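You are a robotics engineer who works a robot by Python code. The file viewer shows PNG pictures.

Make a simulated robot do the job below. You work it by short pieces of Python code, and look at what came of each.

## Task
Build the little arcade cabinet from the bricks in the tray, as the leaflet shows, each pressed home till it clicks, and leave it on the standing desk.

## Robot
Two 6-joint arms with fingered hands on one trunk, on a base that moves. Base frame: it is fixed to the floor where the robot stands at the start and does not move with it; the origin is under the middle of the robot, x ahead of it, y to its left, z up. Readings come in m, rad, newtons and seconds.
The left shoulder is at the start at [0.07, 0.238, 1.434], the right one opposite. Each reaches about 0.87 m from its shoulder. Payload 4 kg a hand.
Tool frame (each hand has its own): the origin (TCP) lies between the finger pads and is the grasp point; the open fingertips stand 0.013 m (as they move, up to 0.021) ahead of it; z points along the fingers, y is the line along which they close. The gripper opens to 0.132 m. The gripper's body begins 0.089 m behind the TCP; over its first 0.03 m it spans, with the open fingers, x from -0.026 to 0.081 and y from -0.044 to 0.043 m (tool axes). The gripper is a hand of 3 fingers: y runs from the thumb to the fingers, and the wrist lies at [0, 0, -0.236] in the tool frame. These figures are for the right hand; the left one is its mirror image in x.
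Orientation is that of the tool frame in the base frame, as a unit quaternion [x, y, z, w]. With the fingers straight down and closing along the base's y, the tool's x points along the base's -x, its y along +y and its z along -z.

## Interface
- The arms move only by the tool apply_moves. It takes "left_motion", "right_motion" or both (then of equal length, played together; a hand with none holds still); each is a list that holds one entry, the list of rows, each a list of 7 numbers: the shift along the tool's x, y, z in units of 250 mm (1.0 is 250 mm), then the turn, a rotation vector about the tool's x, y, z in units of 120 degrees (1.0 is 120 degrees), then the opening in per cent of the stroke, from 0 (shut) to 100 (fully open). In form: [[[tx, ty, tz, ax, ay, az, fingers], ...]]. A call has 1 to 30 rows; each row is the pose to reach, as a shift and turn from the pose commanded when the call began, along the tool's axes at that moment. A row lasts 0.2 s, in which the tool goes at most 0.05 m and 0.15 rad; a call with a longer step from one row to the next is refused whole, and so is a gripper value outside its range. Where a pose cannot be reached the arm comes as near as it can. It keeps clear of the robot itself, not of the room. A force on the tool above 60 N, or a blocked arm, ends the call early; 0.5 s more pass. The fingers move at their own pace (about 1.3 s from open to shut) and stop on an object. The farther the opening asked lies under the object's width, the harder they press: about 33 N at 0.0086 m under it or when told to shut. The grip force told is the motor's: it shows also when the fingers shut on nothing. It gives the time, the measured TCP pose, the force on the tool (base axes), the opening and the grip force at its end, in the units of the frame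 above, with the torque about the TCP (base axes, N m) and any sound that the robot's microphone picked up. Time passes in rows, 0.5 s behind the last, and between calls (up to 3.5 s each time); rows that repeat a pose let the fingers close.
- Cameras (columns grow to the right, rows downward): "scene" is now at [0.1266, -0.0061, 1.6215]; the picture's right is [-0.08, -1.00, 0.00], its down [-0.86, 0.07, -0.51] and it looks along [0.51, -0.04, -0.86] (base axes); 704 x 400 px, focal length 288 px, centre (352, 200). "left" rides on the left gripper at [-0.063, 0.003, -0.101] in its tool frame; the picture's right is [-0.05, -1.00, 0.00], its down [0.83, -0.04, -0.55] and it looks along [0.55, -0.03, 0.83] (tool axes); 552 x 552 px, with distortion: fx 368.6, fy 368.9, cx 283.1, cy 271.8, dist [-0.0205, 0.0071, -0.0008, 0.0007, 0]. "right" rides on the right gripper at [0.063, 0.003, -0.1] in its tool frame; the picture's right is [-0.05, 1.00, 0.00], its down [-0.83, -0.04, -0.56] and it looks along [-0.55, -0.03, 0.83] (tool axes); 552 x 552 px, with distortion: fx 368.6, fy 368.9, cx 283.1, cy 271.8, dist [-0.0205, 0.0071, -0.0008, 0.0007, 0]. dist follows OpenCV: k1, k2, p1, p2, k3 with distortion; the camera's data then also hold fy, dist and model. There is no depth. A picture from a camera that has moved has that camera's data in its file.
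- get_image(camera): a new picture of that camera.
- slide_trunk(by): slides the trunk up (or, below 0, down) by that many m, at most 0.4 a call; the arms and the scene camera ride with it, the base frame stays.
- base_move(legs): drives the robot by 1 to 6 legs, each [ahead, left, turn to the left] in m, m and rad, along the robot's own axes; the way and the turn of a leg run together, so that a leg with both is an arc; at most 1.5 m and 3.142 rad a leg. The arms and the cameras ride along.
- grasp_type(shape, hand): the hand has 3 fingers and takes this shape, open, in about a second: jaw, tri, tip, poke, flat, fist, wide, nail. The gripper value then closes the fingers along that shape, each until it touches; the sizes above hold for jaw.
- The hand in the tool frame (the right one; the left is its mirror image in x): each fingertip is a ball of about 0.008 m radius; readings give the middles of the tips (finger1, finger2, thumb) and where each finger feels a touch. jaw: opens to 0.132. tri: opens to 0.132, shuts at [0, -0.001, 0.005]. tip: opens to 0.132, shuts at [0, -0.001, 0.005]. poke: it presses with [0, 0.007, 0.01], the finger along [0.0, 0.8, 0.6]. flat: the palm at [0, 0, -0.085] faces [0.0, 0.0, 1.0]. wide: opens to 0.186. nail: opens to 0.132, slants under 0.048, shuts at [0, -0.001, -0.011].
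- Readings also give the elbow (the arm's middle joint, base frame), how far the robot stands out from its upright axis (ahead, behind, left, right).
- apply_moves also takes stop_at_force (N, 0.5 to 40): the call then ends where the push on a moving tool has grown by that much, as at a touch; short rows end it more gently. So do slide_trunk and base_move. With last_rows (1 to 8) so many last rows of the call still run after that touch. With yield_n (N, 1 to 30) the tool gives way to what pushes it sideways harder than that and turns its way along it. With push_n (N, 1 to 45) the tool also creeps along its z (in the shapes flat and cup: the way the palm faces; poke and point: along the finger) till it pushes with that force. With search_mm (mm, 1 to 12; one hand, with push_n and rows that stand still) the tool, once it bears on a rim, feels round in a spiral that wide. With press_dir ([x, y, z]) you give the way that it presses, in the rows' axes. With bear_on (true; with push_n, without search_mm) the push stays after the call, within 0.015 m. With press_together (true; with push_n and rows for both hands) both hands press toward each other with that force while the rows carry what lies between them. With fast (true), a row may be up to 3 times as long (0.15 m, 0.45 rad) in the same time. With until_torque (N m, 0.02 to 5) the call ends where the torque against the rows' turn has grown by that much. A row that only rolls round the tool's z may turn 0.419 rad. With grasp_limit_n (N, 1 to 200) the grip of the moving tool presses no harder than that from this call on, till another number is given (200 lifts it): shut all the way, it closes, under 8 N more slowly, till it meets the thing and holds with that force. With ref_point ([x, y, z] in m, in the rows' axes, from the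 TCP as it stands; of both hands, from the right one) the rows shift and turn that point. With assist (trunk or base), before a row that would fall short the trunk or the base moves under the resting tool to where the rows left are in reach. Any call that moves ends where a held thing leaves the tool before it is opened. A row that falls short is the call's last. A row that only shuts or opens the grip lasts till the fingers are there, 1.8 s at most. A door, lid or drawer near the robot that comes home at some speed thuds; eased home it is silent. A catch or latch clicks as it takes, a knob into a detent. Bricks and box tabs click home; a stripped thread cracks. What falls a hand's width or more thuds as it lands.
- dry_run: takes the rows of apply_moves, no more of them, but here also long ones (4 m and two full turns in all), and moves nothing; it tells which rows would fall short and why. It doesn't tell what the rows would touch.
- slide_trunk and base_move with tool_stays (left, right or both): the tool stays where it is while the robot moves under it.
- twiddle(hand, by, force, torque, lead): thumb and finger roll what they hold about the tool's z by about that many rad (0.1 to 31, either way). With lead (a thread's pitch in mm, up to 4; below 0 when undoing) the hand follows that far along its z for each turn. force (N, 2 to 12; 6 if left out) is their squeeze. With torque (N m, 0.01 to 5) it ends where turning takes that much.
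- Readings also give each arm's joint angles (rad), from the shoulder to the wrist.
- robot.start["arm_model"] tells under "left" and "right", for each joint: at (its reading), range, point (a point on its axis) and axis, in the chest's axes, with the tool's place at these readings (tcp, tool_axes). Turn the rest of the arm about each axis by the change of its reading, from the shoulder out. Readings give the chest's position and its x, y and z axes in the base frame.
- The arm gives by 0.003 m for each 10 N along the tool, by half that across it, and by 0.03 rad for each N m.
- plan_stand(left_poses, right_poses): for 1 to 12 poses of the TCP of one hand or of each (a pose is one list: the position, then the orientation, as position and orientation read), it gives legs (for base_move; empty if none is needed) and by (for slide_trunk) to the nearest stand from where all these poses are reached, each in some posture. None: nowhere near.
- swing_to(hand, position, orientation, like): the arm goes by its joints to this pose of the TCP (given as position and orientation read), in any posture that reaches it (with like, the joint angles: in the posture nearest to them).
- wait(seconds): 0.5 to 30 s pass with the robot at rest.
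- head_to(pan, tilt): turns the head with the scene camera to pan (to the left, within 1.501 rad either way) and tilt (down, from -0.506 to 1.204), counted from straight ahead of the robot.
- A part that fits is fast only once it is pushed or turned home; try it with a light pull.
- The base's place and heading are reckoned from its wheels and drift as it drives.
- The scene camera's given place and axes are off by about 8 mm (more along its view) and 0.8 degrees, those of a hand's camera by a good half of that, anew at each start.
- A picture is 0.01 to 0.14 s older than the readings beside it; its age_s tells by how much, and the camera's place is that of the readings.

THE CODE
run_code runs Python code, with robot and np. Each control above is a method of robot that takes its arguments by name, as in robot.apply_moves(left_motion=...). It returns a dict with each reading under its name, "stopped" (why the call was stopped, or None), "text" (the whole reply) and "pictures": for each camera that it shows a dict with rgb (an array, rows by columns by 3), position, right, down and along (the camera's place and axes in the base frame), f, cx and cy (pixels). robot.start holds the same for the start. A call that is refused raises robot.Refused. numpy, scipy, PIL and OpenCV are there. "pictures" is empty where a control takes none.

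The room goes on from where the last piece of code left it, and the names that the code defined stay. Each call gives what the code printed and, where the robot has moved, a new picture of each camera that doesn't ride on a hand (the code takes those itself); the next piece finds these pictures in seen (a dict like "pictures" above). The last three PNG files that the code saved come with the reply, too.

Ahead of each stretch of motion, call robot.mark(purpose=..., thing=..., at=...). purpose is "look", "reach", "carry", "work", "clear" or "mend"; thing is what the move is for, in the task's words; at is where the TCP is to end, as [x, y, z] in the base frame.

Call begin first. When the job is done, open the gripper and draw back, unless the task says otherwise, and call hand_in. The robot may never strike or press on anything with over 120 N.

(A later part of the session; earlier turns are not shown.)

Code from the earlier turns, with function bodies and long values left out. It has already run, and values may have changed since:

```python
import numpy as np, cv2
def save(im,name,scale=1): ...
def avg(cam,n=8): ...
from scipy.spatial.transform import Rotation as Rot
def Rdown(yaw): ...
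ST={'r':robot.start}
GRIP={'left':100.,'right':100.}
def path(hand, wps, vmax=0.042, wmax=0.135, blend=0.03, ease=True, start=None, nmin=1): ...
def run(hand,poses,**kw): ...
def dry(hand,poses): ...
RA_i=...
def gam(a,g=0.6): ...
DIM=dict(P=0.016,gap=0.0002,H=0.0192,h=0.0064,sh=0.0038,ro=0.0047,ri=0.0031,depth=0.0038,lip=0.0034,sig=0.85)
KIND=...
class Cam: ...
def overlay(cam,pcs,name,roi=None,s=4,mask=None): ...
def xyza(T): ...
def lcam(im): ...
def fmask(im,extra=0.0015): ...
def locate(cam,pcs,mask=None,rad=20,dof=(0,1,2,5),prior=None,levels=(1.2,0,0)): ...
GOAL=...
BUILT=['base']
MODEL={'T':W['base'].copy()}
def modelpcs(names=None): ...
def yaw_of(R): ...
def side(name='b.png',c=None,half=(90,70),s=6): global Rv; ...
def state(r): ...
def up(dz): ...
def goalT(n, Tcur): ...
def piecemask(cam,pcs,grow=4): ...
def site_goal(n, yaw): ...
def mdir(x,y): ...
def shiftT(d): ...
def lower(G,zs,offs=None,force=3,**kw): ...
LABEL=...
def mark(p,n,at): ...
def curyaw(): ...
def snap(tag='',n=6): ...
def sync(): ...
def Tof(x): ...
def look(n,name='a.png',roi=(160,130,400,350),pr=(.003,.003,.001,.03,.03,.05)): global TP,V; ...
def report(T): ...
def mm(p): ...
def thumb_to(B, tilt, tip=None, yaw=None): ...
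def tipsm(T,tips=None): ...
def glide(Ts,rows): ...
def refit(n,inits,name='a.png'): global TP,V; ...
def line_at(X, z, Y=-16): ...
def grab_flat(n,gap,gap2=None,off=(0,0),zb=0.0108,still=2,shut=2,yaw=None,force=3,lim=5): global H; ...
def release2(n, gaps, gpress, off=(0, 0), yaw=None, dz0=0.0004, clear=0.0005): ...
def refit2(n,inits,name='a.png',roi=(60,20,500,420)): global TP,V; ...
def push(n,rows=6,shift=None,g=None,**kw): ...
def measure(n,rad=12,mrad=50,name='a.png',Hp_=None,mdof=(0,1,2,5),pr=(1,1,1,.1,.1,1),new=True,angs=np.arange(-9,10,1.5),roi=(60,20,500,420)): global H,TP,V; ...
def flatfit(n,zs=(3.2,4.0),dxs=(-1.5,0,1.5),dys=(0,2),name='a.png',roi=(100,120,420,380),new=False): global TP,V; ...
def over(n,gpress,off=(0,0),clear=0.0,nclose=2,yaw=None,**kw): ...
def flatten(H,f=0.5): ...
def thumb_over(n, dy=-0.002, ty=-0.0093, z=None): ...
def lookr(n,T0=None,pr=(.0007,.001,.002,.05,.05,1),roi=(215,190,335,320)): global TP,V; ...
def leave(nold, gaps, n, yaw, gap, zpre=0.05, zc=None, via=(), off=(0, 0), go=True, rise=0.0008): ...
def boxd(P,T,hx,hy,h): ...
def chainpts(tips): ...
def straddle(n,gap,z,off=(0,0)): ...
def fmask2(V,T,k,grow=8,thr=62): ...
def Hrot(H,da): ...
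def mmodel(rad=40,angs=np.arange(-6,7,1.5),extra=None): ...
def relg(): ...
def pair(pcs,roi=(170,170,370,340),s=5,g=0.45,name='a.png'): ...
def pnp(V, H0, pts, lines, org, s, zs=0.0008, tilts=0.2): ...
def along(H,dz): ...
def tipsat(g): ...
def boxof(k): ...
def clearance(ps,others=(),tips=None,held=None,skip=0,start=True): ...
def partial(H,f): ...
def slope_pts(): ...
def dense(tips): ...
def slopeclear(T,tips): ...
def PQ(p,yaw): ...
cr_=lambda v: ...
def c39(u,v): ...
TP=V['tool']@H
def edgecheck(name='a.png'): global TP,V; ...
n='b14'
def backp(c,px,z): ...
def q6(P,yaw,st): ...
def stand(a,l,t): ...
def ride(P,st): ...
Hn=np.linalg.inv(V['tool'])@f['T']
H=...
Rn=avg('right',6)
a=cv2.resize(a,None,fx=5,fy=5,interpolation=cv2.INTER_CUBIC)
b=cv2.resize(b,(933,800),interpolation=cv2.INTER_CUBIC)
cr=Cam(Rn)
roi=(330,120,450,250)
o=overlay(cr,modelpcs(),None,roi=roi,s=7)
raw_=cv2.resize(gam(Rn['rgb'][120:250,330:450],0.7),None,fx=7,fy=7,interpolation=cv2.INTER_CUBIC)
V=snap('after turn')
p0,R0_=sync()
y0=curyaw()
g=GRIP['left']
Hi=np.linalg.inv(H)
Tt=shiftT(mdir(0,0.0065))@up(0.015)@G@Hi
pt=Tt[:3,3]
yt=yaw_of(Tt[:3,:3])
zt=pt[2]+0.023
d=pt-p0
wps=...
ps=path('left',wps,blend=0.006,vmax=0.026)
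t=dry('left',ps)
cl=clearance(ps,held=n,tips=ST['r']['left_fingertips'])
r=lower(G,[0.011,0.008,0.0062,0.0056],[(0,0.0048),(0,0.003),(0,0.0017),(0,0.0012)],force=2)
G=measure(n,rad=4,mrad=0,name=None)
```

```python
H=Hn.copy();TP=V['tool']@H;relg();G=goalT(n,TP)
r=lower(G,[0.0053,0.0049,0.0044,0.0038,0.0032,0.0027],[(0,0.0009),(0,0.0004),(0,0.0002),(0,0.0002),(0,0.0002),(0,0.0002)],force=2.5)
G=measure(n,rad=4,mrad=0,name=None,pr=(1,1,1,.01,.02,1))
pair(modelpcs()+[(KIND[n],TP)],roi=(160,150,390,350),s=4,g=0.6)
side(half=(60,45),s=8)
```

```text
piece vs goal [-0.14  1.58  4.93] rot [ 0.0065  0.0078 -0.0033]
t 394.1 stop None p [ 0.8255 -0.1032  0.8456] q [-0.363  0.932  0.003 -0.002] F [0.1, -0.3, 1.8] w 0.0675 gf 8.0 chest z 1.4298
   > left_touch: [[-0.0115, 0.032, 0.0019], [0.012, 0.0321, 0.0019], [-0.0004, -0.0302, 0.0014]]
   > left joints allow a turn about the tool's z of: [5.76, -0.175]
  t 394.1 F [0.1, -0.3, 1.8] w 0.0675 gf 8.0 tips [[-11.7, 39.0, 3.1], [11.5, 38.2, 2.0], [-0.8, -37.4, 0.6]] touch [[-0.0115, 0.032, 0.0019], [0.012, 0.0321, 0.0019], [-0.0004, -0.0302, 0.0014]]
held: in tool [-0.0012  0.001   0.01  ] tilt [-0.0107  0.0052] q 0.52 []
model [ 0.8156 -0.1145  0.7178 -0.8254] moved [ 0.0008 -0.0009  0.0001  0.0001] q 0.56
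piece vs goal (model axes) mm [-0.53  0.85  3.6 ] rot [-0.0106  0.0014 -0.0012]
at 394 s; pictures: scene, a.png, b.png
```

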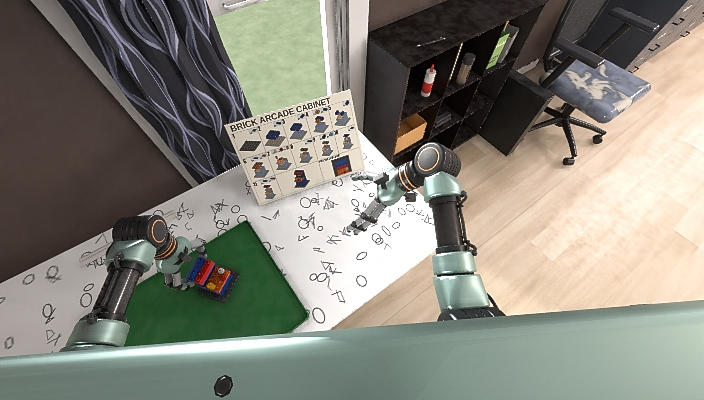

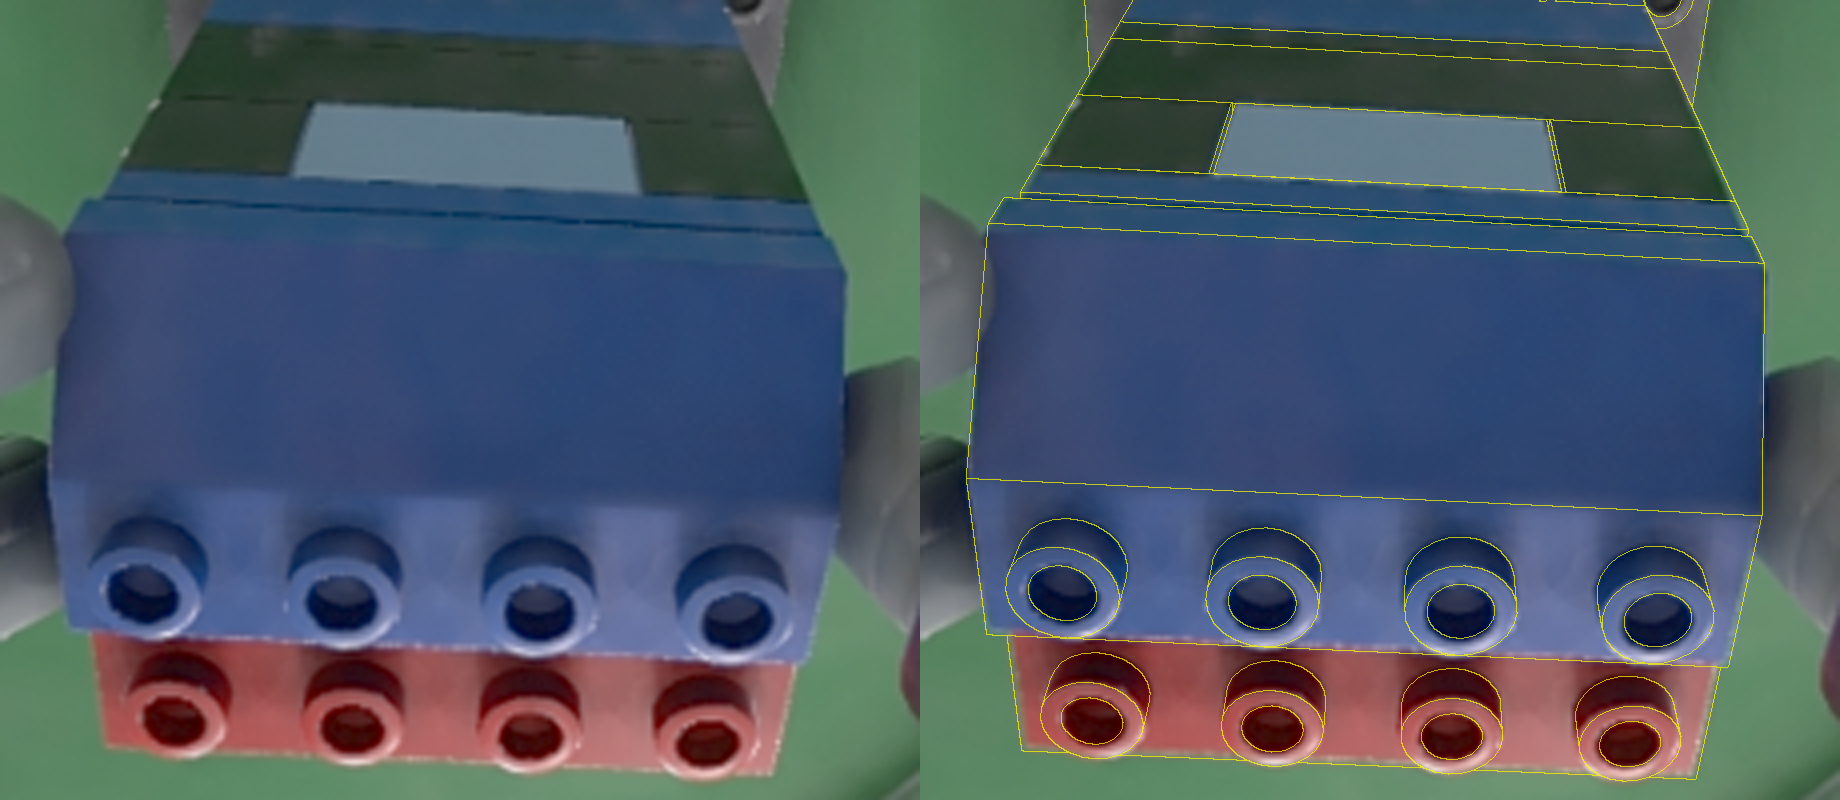

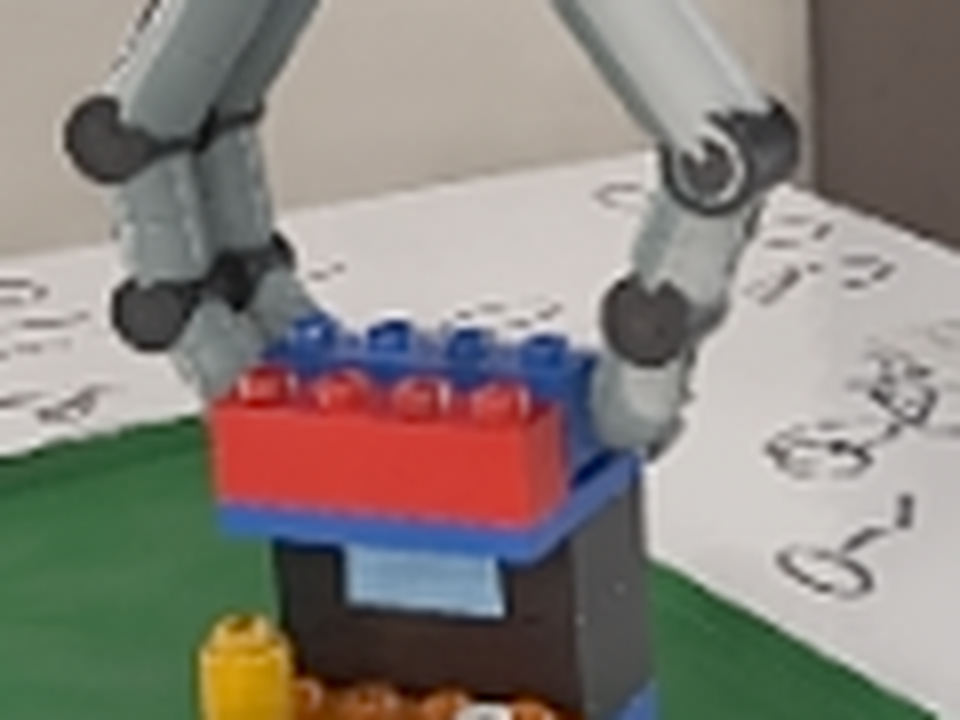

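```python
mark('work',n,(G@np.linalg.inv(H))[:3,3])
r=push(6,rows=5,shift=mdir(0.0004,-0.0006),grasp_limit_n=16)
G=measure(n,rad=4,mrad=0,name=None,pr=(1,1,1,.01,.02,1))
pair(modelpcs()+[(KIND[n],TP)],roi=(160,150,390,350),s=4,g=0.6)
```

```text
t 395.2 stop None p [ 0.826  -0.103   0.8443] q [-0.363  0.932  0.003 -0.001] F [-0.2, 0.9, 5.4] w 0.0668 gf 16.0 chest z 1.4289
   > left_mean force: [0.41, 0.78, 4.46]
   > left_touch: [[-0.0121, 0.0324, 0.0027], [0.0107, 0.0314, 0.0025], [-0.0006, -0.0315, 0.001]]
   > right_mean force: [-0.07, 0.12, -0.16]
   > left joints allow a turn about the tool's z of: [5.585, -0.175]
   tips [[-0.0117, 0.0384, 0.0031], [0.0115, 0.0382, 0.002], [-0.0002, -0.0372, 0.0]]
  t 395.2 F [-0.2, 0.9, 5.4] w 0.0668 gf 16.0 tips [[-11.7, 38.4, 3.1], [11.5, 38.2, 2.0], [-0.2, -37.2, 0.0]] touch [[-0.0121, 0.0324, 0.0027], [0.0107, 0.0314, 0.0025], [-0.0006, -0.0315, 0.001]]
held: in tool [-0.0015  0.0012  0.0086] tilt [-0.0056  0.008 ] q 0.54 []
model [ 0.8156 -0.1144  0.7178 -0.8244] moved [-0.      0.0001  0.0001  0.001 ] q 0.55
piece vs goal (model axes) mm [-0.46  1.05  3.82] rot [-0.0031  0.     -0.0028]
at 395 s; pictures: scene, a.png
```

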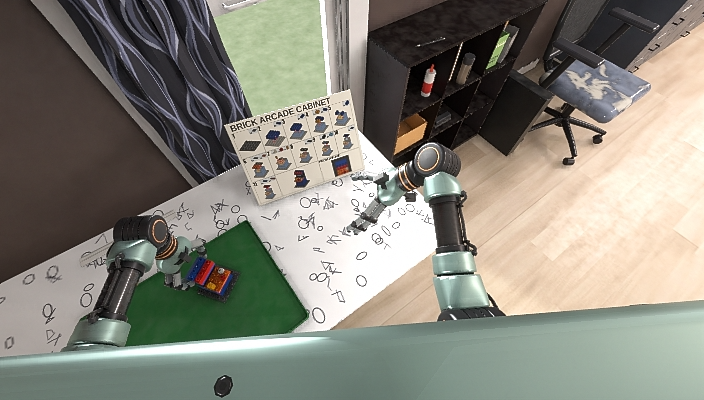

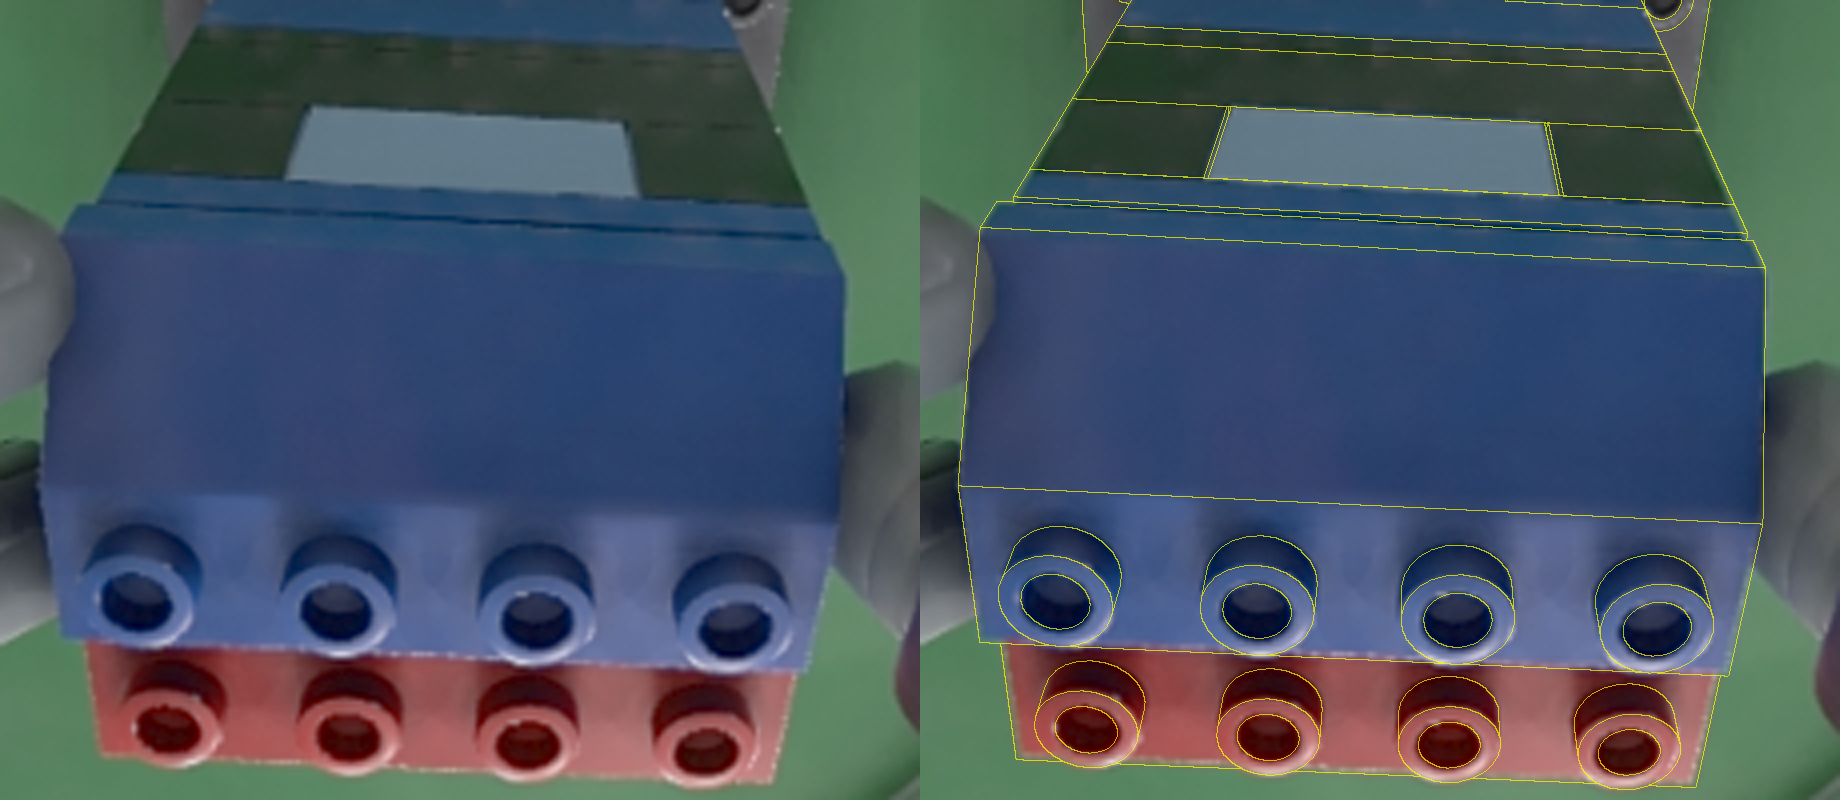

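```python
def topfit():
    c=lcam(V);mk=fmask(V);m2=mk&piecemask(c,[('slope',TP)],3)
    for nm,pcs,dof in (('all6',modelpcs(),range(6)),('top',modelpcs(['k24','k12a','k12b','lb22','bp34','r14']),(0,1,2,5)),('top6',modelpcs(['k24','k12a','k12b','lb22','bp34','r14']),range(6))):
        g_=locate(c,pcs,m2,0,dof=dof,prior=[.003,.003,.003,.03,.03,.03],levels=(1.2,0,0));M=g_['D']@MODEL['T'];E=np.linalg.inv(M@GOAL[n])@TP
        print(nm,np.round(E[:3,3]*1000,2),Rot.from_matrix(E[:3,:3]).as_rotvec(),round(float(g_['q']),2),'tilt',M[:2,2])
DIM['lip']=0.0064
G=measure(n,rad=0,mrad=0,name=None,pr=(1,1,1,.03,.03,1),new=False);topfit()
a=gam(V['rgb'][190:350,165:215],0.55);b=gam(V['rgb'][190:350,335:385],0.55)
o1=overlay(lcam(V),modelpcs()+[('slope',TP)],None,roi=(165,190,215,350),s=7);o2=overlay(lcam(V),modelpcs()+[('slope',TP)],None,roi=(335,190,385,350),s=7)
save(np.hstack([cv2.resize(a,None,fx=7,fy=7,interpolation=cv2.INTER_CUBIC),cv2.resize(b,None,fx=7,fy=7,interpolation=cv2.INTER_CUBIC),o1,o2]),'a.png')
side(half=(45,35),s=12)
```

```text
held: in tool [-0.001   0.0011  0.0089] tilt [-0.0174  0.013 ] q 0.55 []
model [ 0.8156 -0.1144  0.7178 -0.8242] moved [0.     0.     0.     0.0002] q 0.55
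piece vs goal (model axes) mm [-0.37  0.57  3.48] rot [-0.015  -0.0049  0.0012]
all6 [-0.38  1.21  4.12] [-0.0294 -0.005   0.0005] 0.58 tilt [-0.0104 -0.0099]
top [-0.37  1.02  4.03] [-0.015  -0.0049  0.0011] 0.71 tilt [0. 0.]
top6 [-0.37  1.15  4.12] [-0.0268 -0.0028 -0.0002] 0.71 tilt [-0.01   -0.0064]
at 395 s; pictures: a.png, b.png
```

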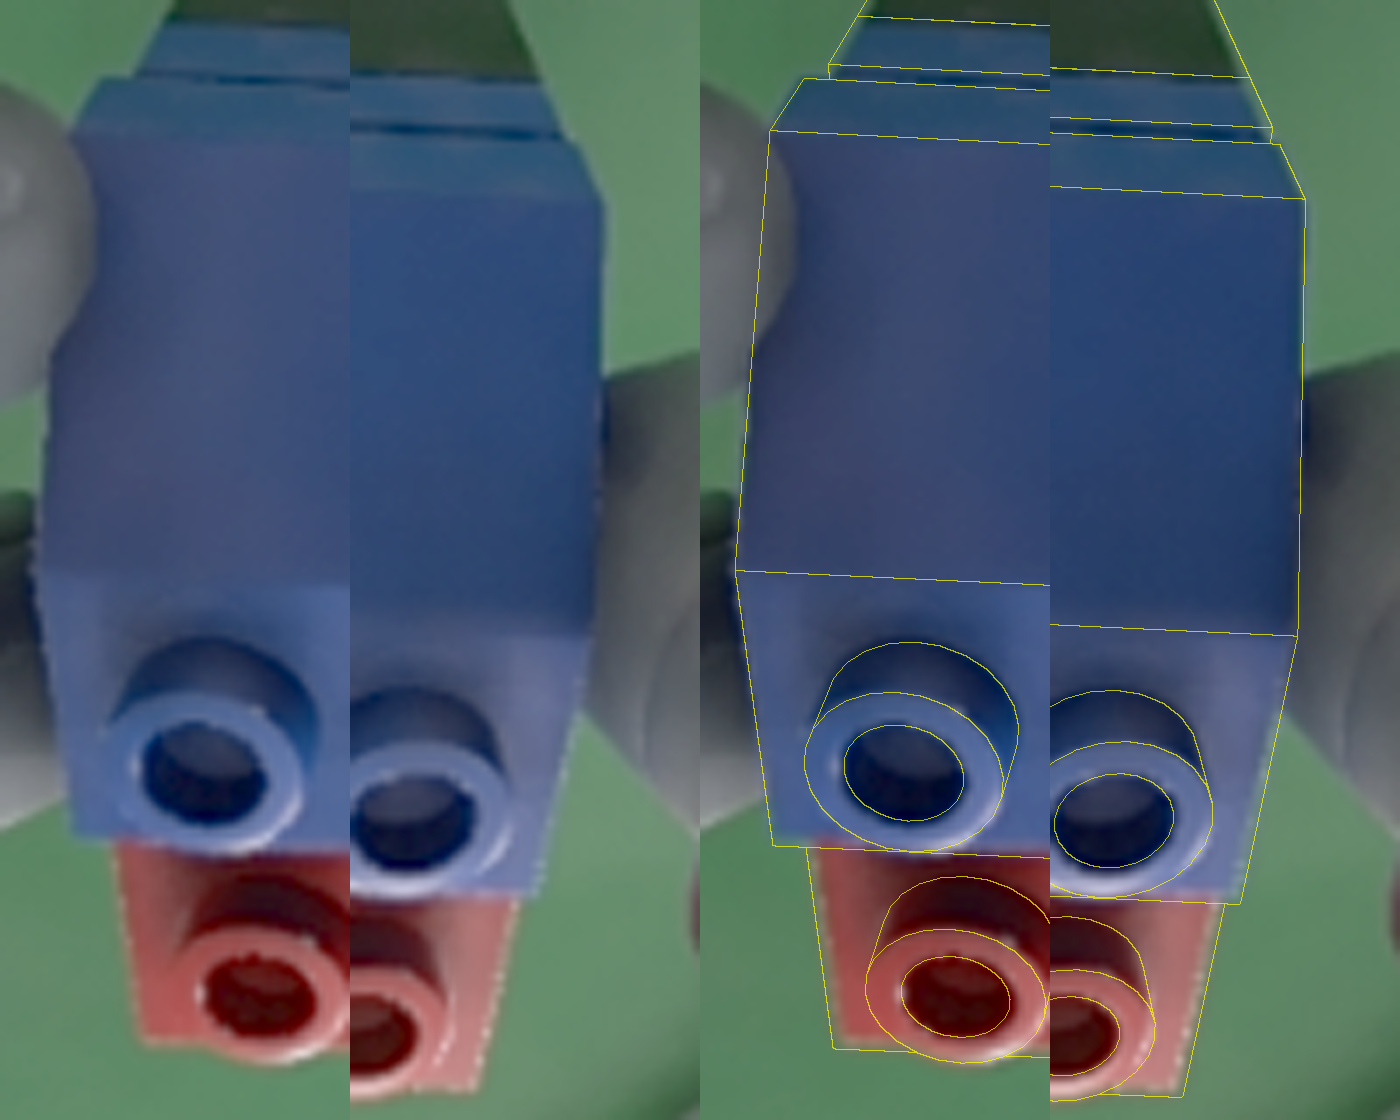

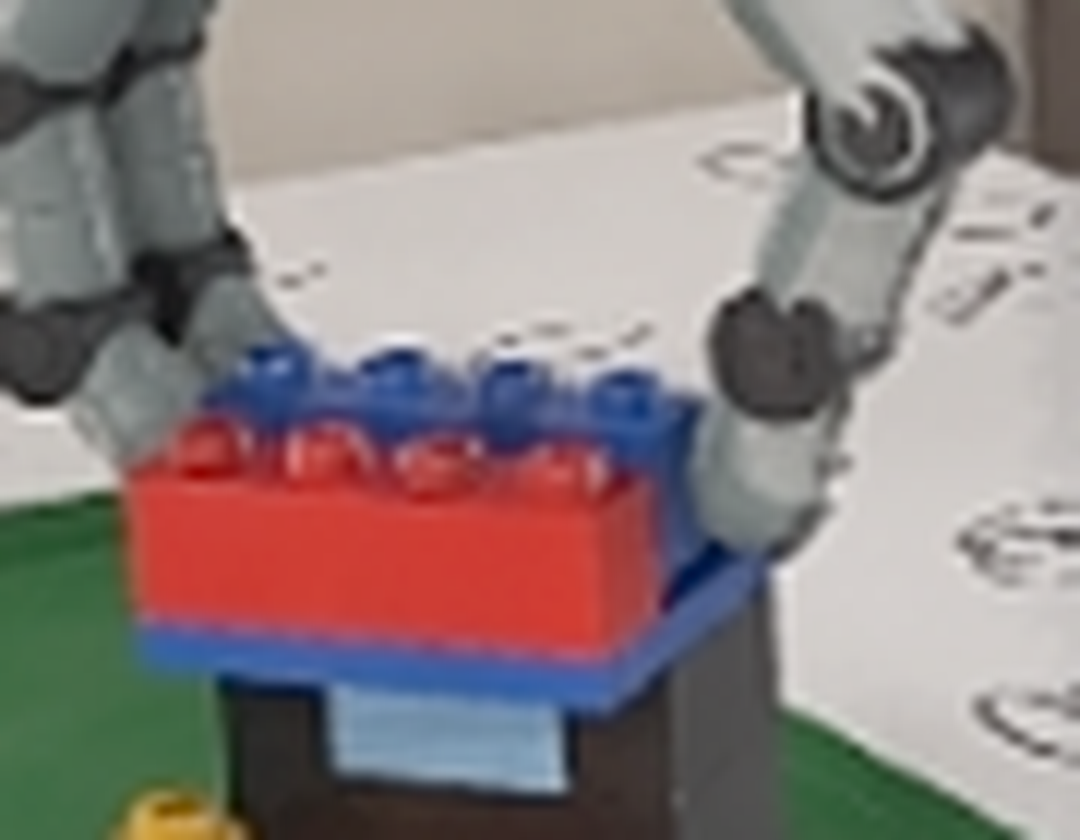

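```python
r=push(2.5,rows=5,shift=mdir(0.0004,-0.0013))
G=measure(n,rad=4,mrad=0,name=None,pr=(1,1,1,.03,.03,1));topfit()
pair(modelpcs()+[(KIND[n],TP)],roi=(160,150,390,350),s=4,g=0.6)
```

```text
t 396.6 stop None p [ 0.826  -0.1049  0.8441] q [-0.363  0.932  0.003 -0.001] F [1.4, -0.1, 3.5] w 0.0668 gf 16.1 chest z 1.4278
   > left_mean force: [0.22, 0.92, 2.0]
   > left_touch: [[-0.0124, 0.0321, 0.0021], [0.012, 0.0324, 0.0026], [-0.0006, -0.0314, 0.0014]]
   > right_mean force: [-0.13, 0.32, 0.2]
   > left joints allow a turn about the tool's z of: [5.76, -0.175]
   tips [[-0.0117, 0.0384, 0.0031], [0.0115, 0.0382, 0.002], [0.0001, -0.0378, 0.0008]]
  t 396.6 F [1.4, -0.1, 3.5] w 0.0668 gf 16.1 tips [[-11.7, 38.4, 3.1], [11.5, 38.2, 2.0], [0.1, -37.8, 0.8]] touch [[-0.0124, 0.0321, 0.0021], [0.012, 0.0324, 0.0026], [-0.0006, -0.0314, 0.0014]]
held: in tool [-0.0013  0.0011  0.009 ] tilt [-0.0053  0.0087] q 0.56 []
model [ 0.816  -0.1137  0.7171 -0.829 ] moved [ 0.0004  0.0007 -0.0007 -0.0048] q 0.57
piece vs goal (model axes) mm [-0.06 -0.69  3.05] rot [-0.0025 -0.0021  0.004 ]
all6 [-0.01 -0.1   3.64] [-0.0171  0.0006 -0.0001] 0.62 tilt [-0.0125 -0.008 ]
top [-0.02 -0.22  3.56] [-0.0025 -0.0021  0.0024] 0.74 tilt [0. 0.]
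top6 [-0.01 -0.14  3.6 ] [-0.0185  0.      0.0001] 0.75 tilt [-0.0132 -0.0093]
at 397 s; pictures: scene, a.png
```

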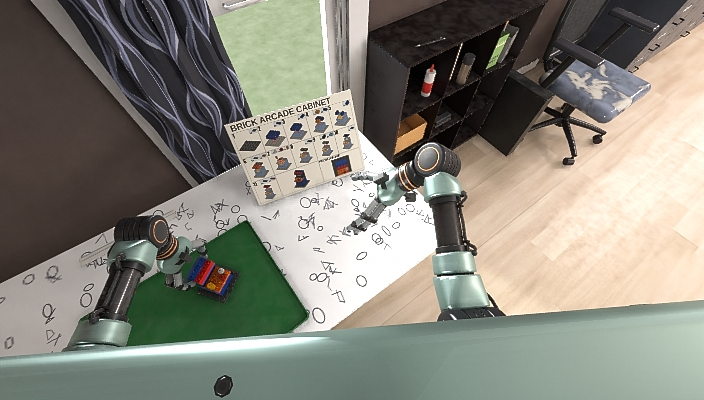

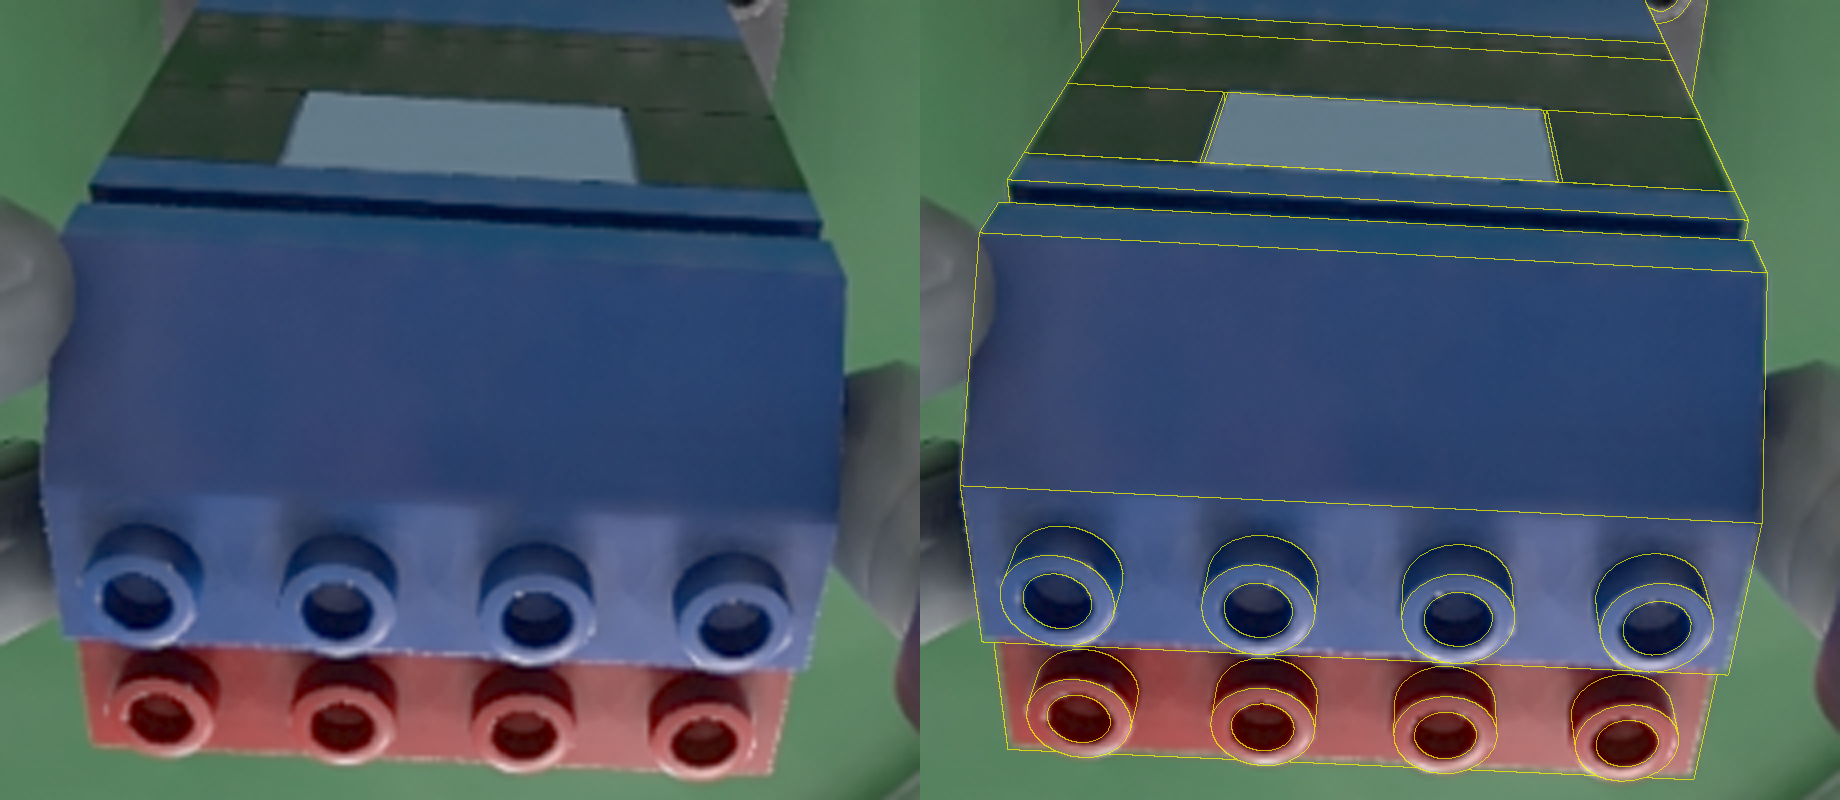

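```python
r=push(33,rows=7,shift=mdir(0,0.0002),grasp_limit_n=24)
G=measure(n,rad=14,mrad=20,name=None,pr=(1,1,1,.03,.03,1),angs=np.arange(-3,4,1.5));topfit()
pair(modelpcs()+[(KIND[n],TP)],roi=(150,150,400,380),s=4,g=0.6)
side(half=(60,45),s=8)
```

```text
t 398.5 stop None p [ 0.8263 -0.1053  0.8318] q [-0.362  0.932  0.003  0.001] F [1.0, 0.5, 16.4] w 0.0662 gf 24.1 chest z 1.4289
   > left_mean force: [-0.62, 2.49, 23.44]
   > left_touch: [[-0.0119, 0.034, 0.001], [0.0121, 0.0341, 0.0008], [0.0, -0.0307, -0.0003]]
   > right_mean force: [-0.09, 0.17, -0.03]
   > left joints allow a turn about the tool's z of: [5.585, -0.175]
   > heard: click
   tips [[-0.0117, 0.0389, 0.0012], [0.0116, 0.0399, 0.001], [0.0001, -0.0357, -0.0006]]
  t 398.5 F [1.0, 0.5, 16.4] w 0.0662 gf 24.1 tips [[-11.7, 38.9, 1.2], [11.6, 39.9, 1.0], [0.1, -35.7, -0.6]] touch [[-0.0119, 0.034, 0.001], [0.0121, 0.0341, 0.0008], [0.0, -0.0307, -0.0003]]
held: in tool [-0.0048  0.0021  0.0088] tilt [0.0415 0.0379] q 0.05 []
model [ 0.8157 -0.1142  0.7155 -0.8263] moved [-0.0003 -0.0005 -0.0016  0.0027] q 0.37
piece vs goal (model axes) mm [ 0.56  2.63 -7.41] rot [ 0.0479 -0.0321  0.0144]
all6 [ 0.54  3.1  -6.95] [ 0.0399 -0.033   0.016 ] 0.35 tilt [-0.0052 -0.0061]
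top [ 0.54  2.96 -7.08] [ 0.0479 -0.0321  0.0155] 0.4 tilt [0. 0.]
top6 [ 0.54  2.95 -7.09] [ 0.0484 -0.0323  0.0157] 0.4 tilt [0.0005 0.0002]
at 398 s; pictures: scene, a.png, b.png
```

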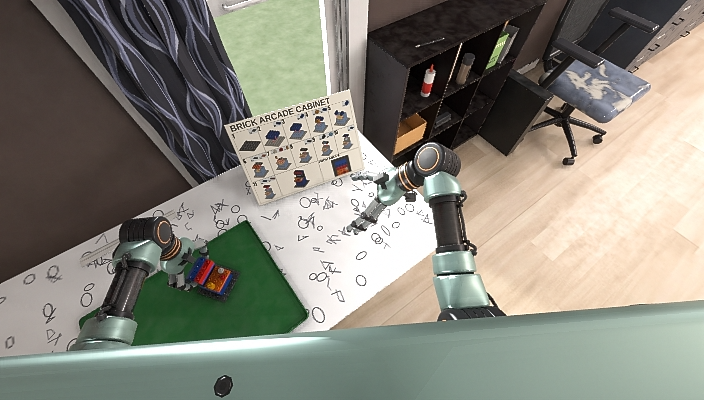

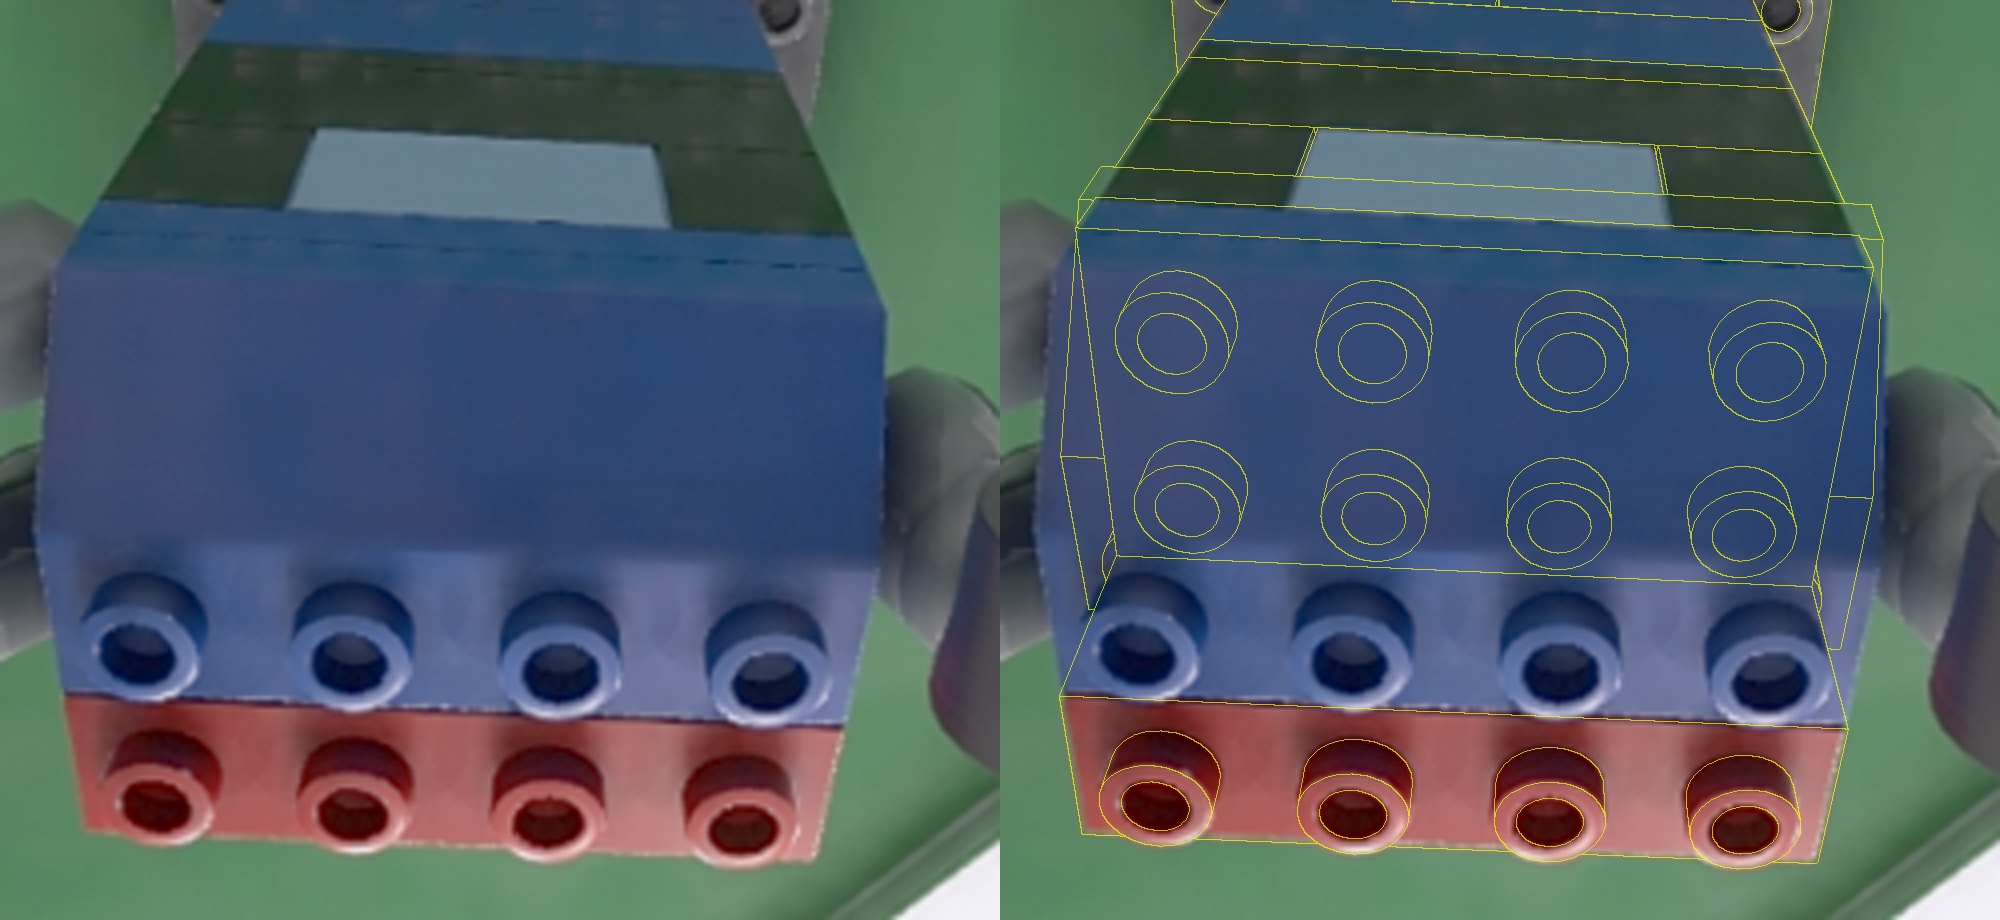

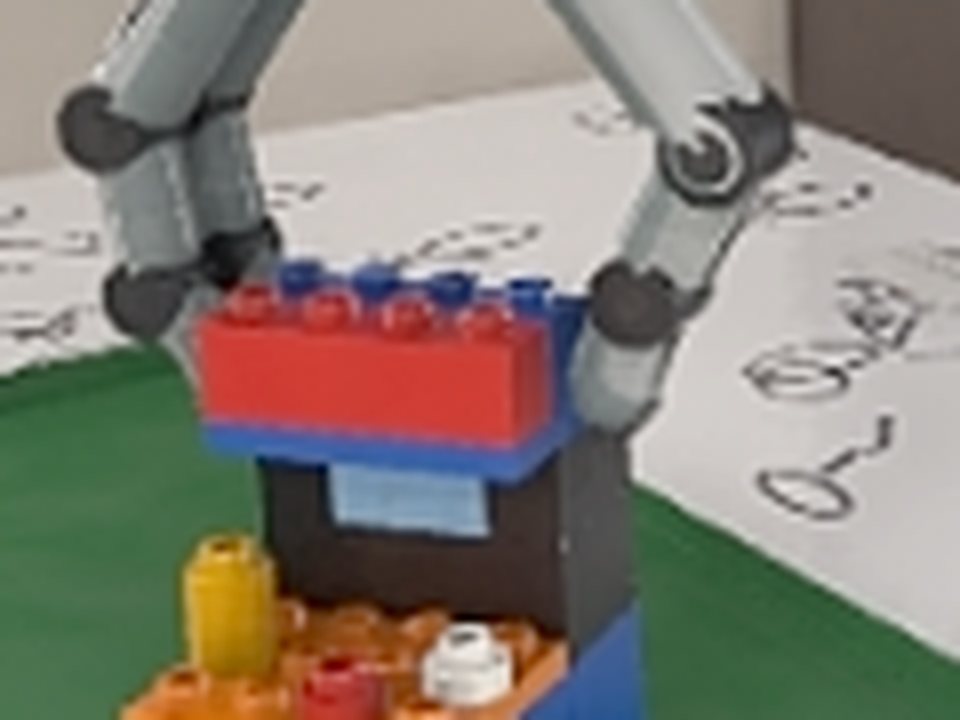

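```python
BUILT.append('b14');c=lcam(V);mk=fmask(V)
g_=locate(c,modelpcs(),mk,0,dof=range(6),prior=[.003,.003,.003,.03,.03,.03],levels=(2,1.2,0,0));M6=g_['D']@MODEL['T'];print(xyza(M6),M6[:2,2],g_['q'])
HM=np.linalg.inv(V['tool'])@M6;print(HM)
overlay(c,[(k,g_['D']@T) for k,T in modelpcs()],'a.png',roi=(110,60,440,400),s=3)
Sn=avg('scene',4);cs=Cam(Sn)
for nm,px,z in (('tray far right',(247,222),0.727),('tray near right',(309,316),0.727),('leaflet left',(258,205),0.712),('leaflet right',(358,178),0.712),('desk near edge',(335,327),0.712),('desk near right',(433,245),0.712)):
    print(nm,np.round(backp(cs,px,z),3))
im=cv2.resize(Sn['rgb'][150:350,170:460],None,fx=5,fy=5,interpolation=cv2.INTER_CUBIC).copy()
for cx,cy in ((0.79,-0.395),):
    q=cs.proj(np.array([[cx+a*.048,cy+b*.048,0.7115] for a,b in((1,1),(1,-1),(-1,-1),(-1,1))]))
    cv2.polylines(im,[np.round((q-[170,150]+.5)*5).astype(np.int32)],True,(255,0,0),2)
save(im,'b.png')
```

```text
[ 0.8161 -0.1137  0.7148 -0.8266] [-0.0068 -0.0071] 0.54092485
[[-0.0049 -1.      0.0031  0.0139]
 [-1.      0.005   0.0057  0.0019]
 [-0.0057 -0.0031 -1.      0.1172]
 [ 0.      0.      0.      1.    ]]
tray far right [ 0.972 -0.273  0.727]
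tray near right [ 0.59  -0.326  0.727]
leaflet left [ 1.027 -0.329  0.712]
leaflet right [ 0.948 -0.704  0.712]
desk near edge [ 0.528 -0.378  0.712]
desk near right [ 0.587 -0.782  0.712]
at 398 s; pictures: a.png, b.png
```

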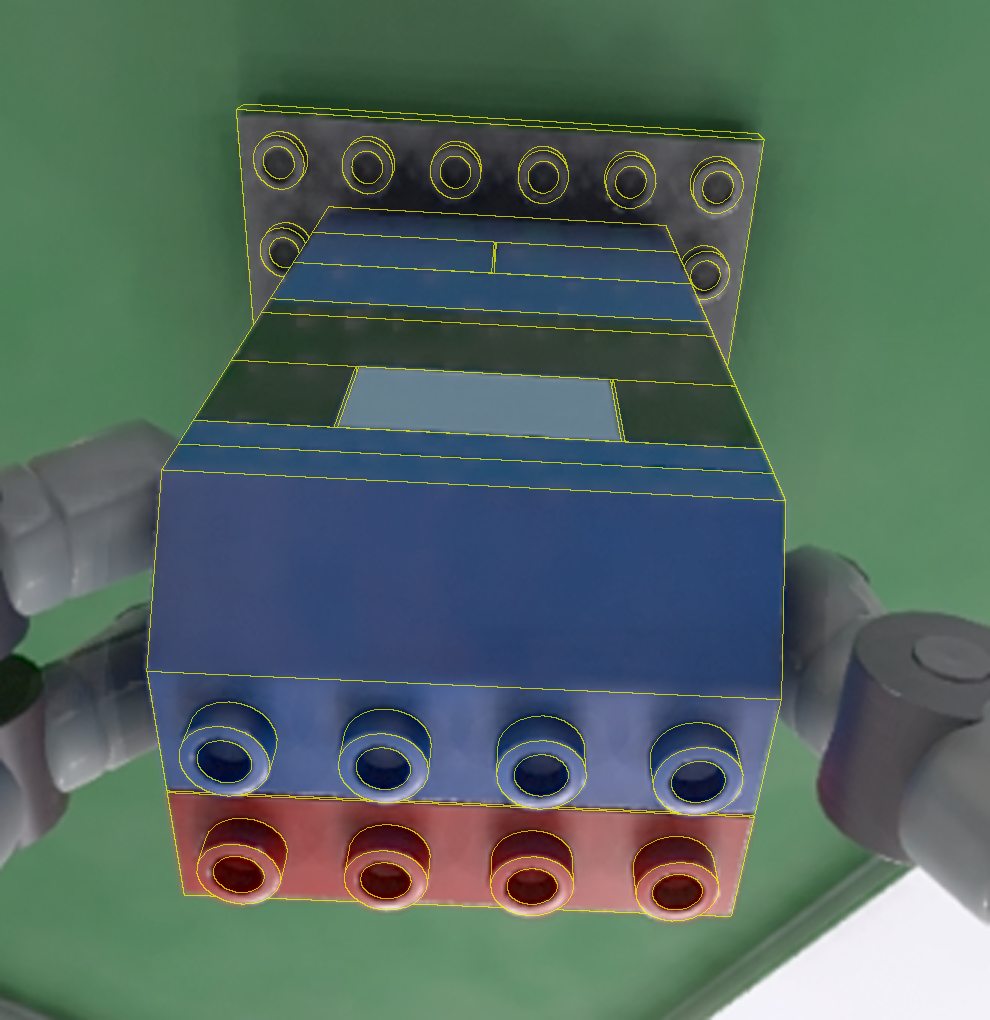

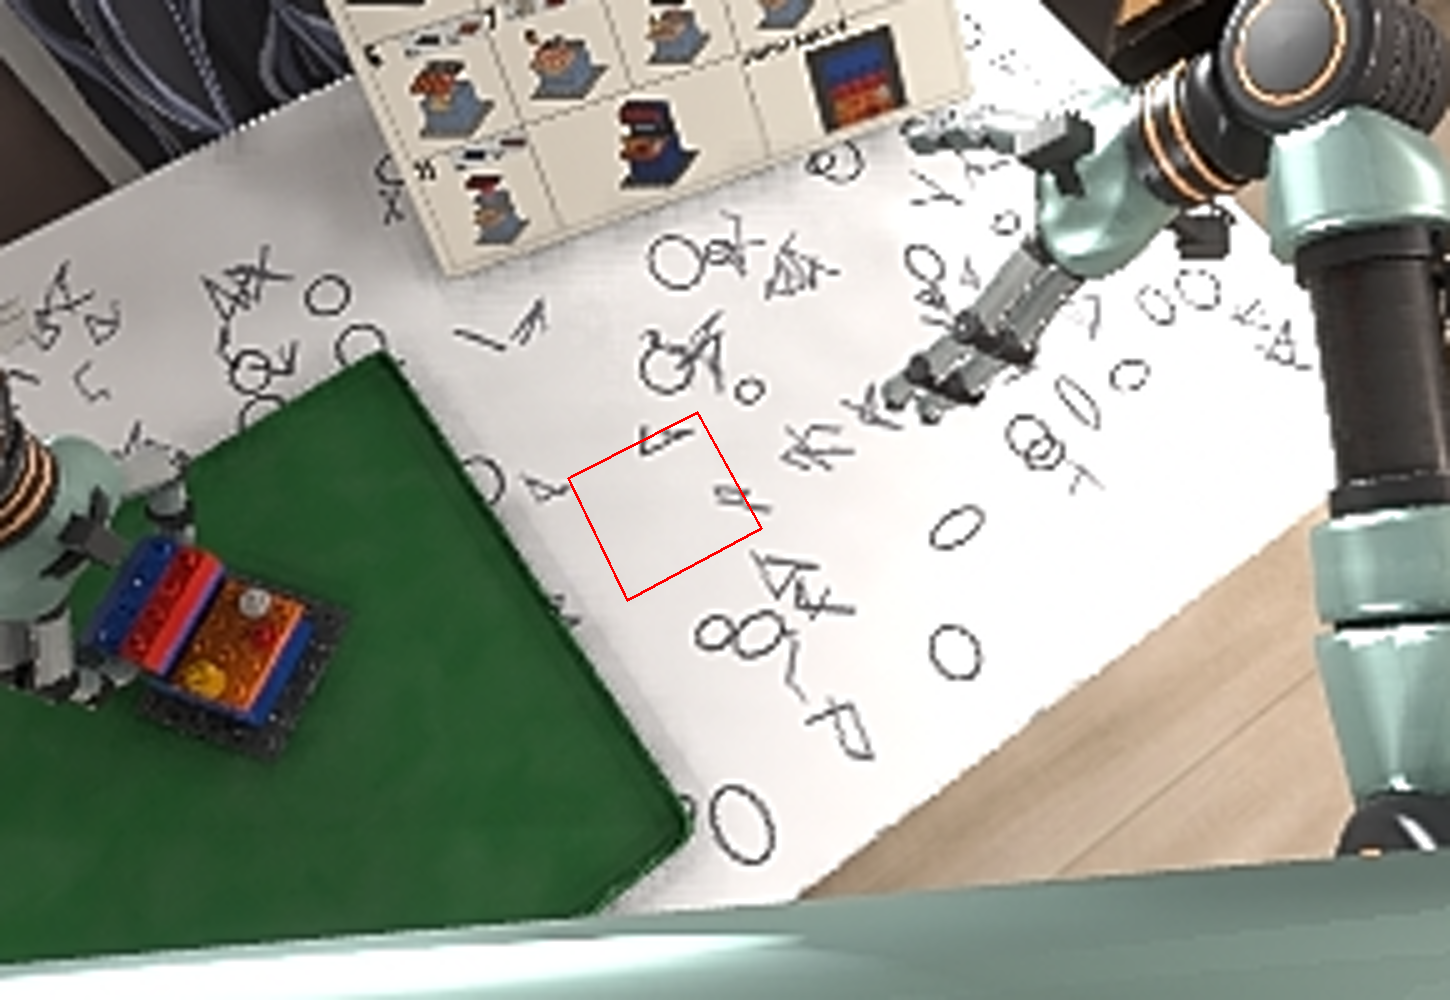

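```python
LABEL['model']='arcade cabinet'
p0,R0_=sync();y0=curyaw();g=GRIP['left']
ps=[(p0+[0,0,s],R0_,g) for s in (0.001,0.004,0.008,0.013)]
mark('carry','model',[0.804,-0.395,0.8285])
r=run('left',ps,grasp_limit_n=18);state(r)
V=snap('lifted');c=lcam(V);mk=fmask(V);MODEL['T']=V['tool']@HM
g_=locate(c,modelpcs(),mk,12,dof=range(6),prior=[.003,.003,.003,.05,.05,.03],levels=(2,1.2,0,0));MODEL['T']=g_['D']@MODEL['T'];print(xyza(MODEL['T']),MODEL['T'][:2,2],g_['q'])
HM=np.linalg.inv(V['tool'])@MODEL['T'];print(HM)
overlay(c,modelpcs(),'a.png',roi=(110,60,440,400),s=3)
side(c=MODEL['T'][:3,3]+[0,0,0.07],half=(70,75),s=6)
```

```text
commanded - measured [-0.0019  0.0012 -0.009 ]
t 400.3 stop None p [ 0.828  -0.1047  0.8439] q [-0.363  0.932  0.004 -0.003] F [0.5, -0.3, -1.1] w 0.0667 gf 17.8 chest z 1.4292
   > left_touch: [[-0.0121, 0.0324, 0.0011], [0.0122, 0.033, 0.0012], [0.0001, -0.0307, -0.0002]]
   > left joints allow a turn about the tool's z of: [5.76, -0.175]
  t 400.3 F [0.5, -0.3, -1.1] w 0.0667 gf 17.8 tips [[-11.9, 38.1, 0.7], [11.3, 37.7, 2.5], [-0.1, -37.1, 0.4]] touch [[-0.0121, 0.0324, 0.0011], [0.0122, 0.033, 0.0012], [0.0001, -0.0307, -0.0002]]
[ 0.8193 -0.1145  0.7265 -0.8286] [-0.0109 -0.0087] 0.5313072
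[[-0.0003 -0.9999  0.0129  0.0127]
 [-1.      0.0004  0.0073  0.001 ]
 [-0.0073 -0.0129 -0.9999  0.1174]
 [ 0.      0.      0.      1.    ]]
at 400 s; pictures: scene, a.png, b.png
```

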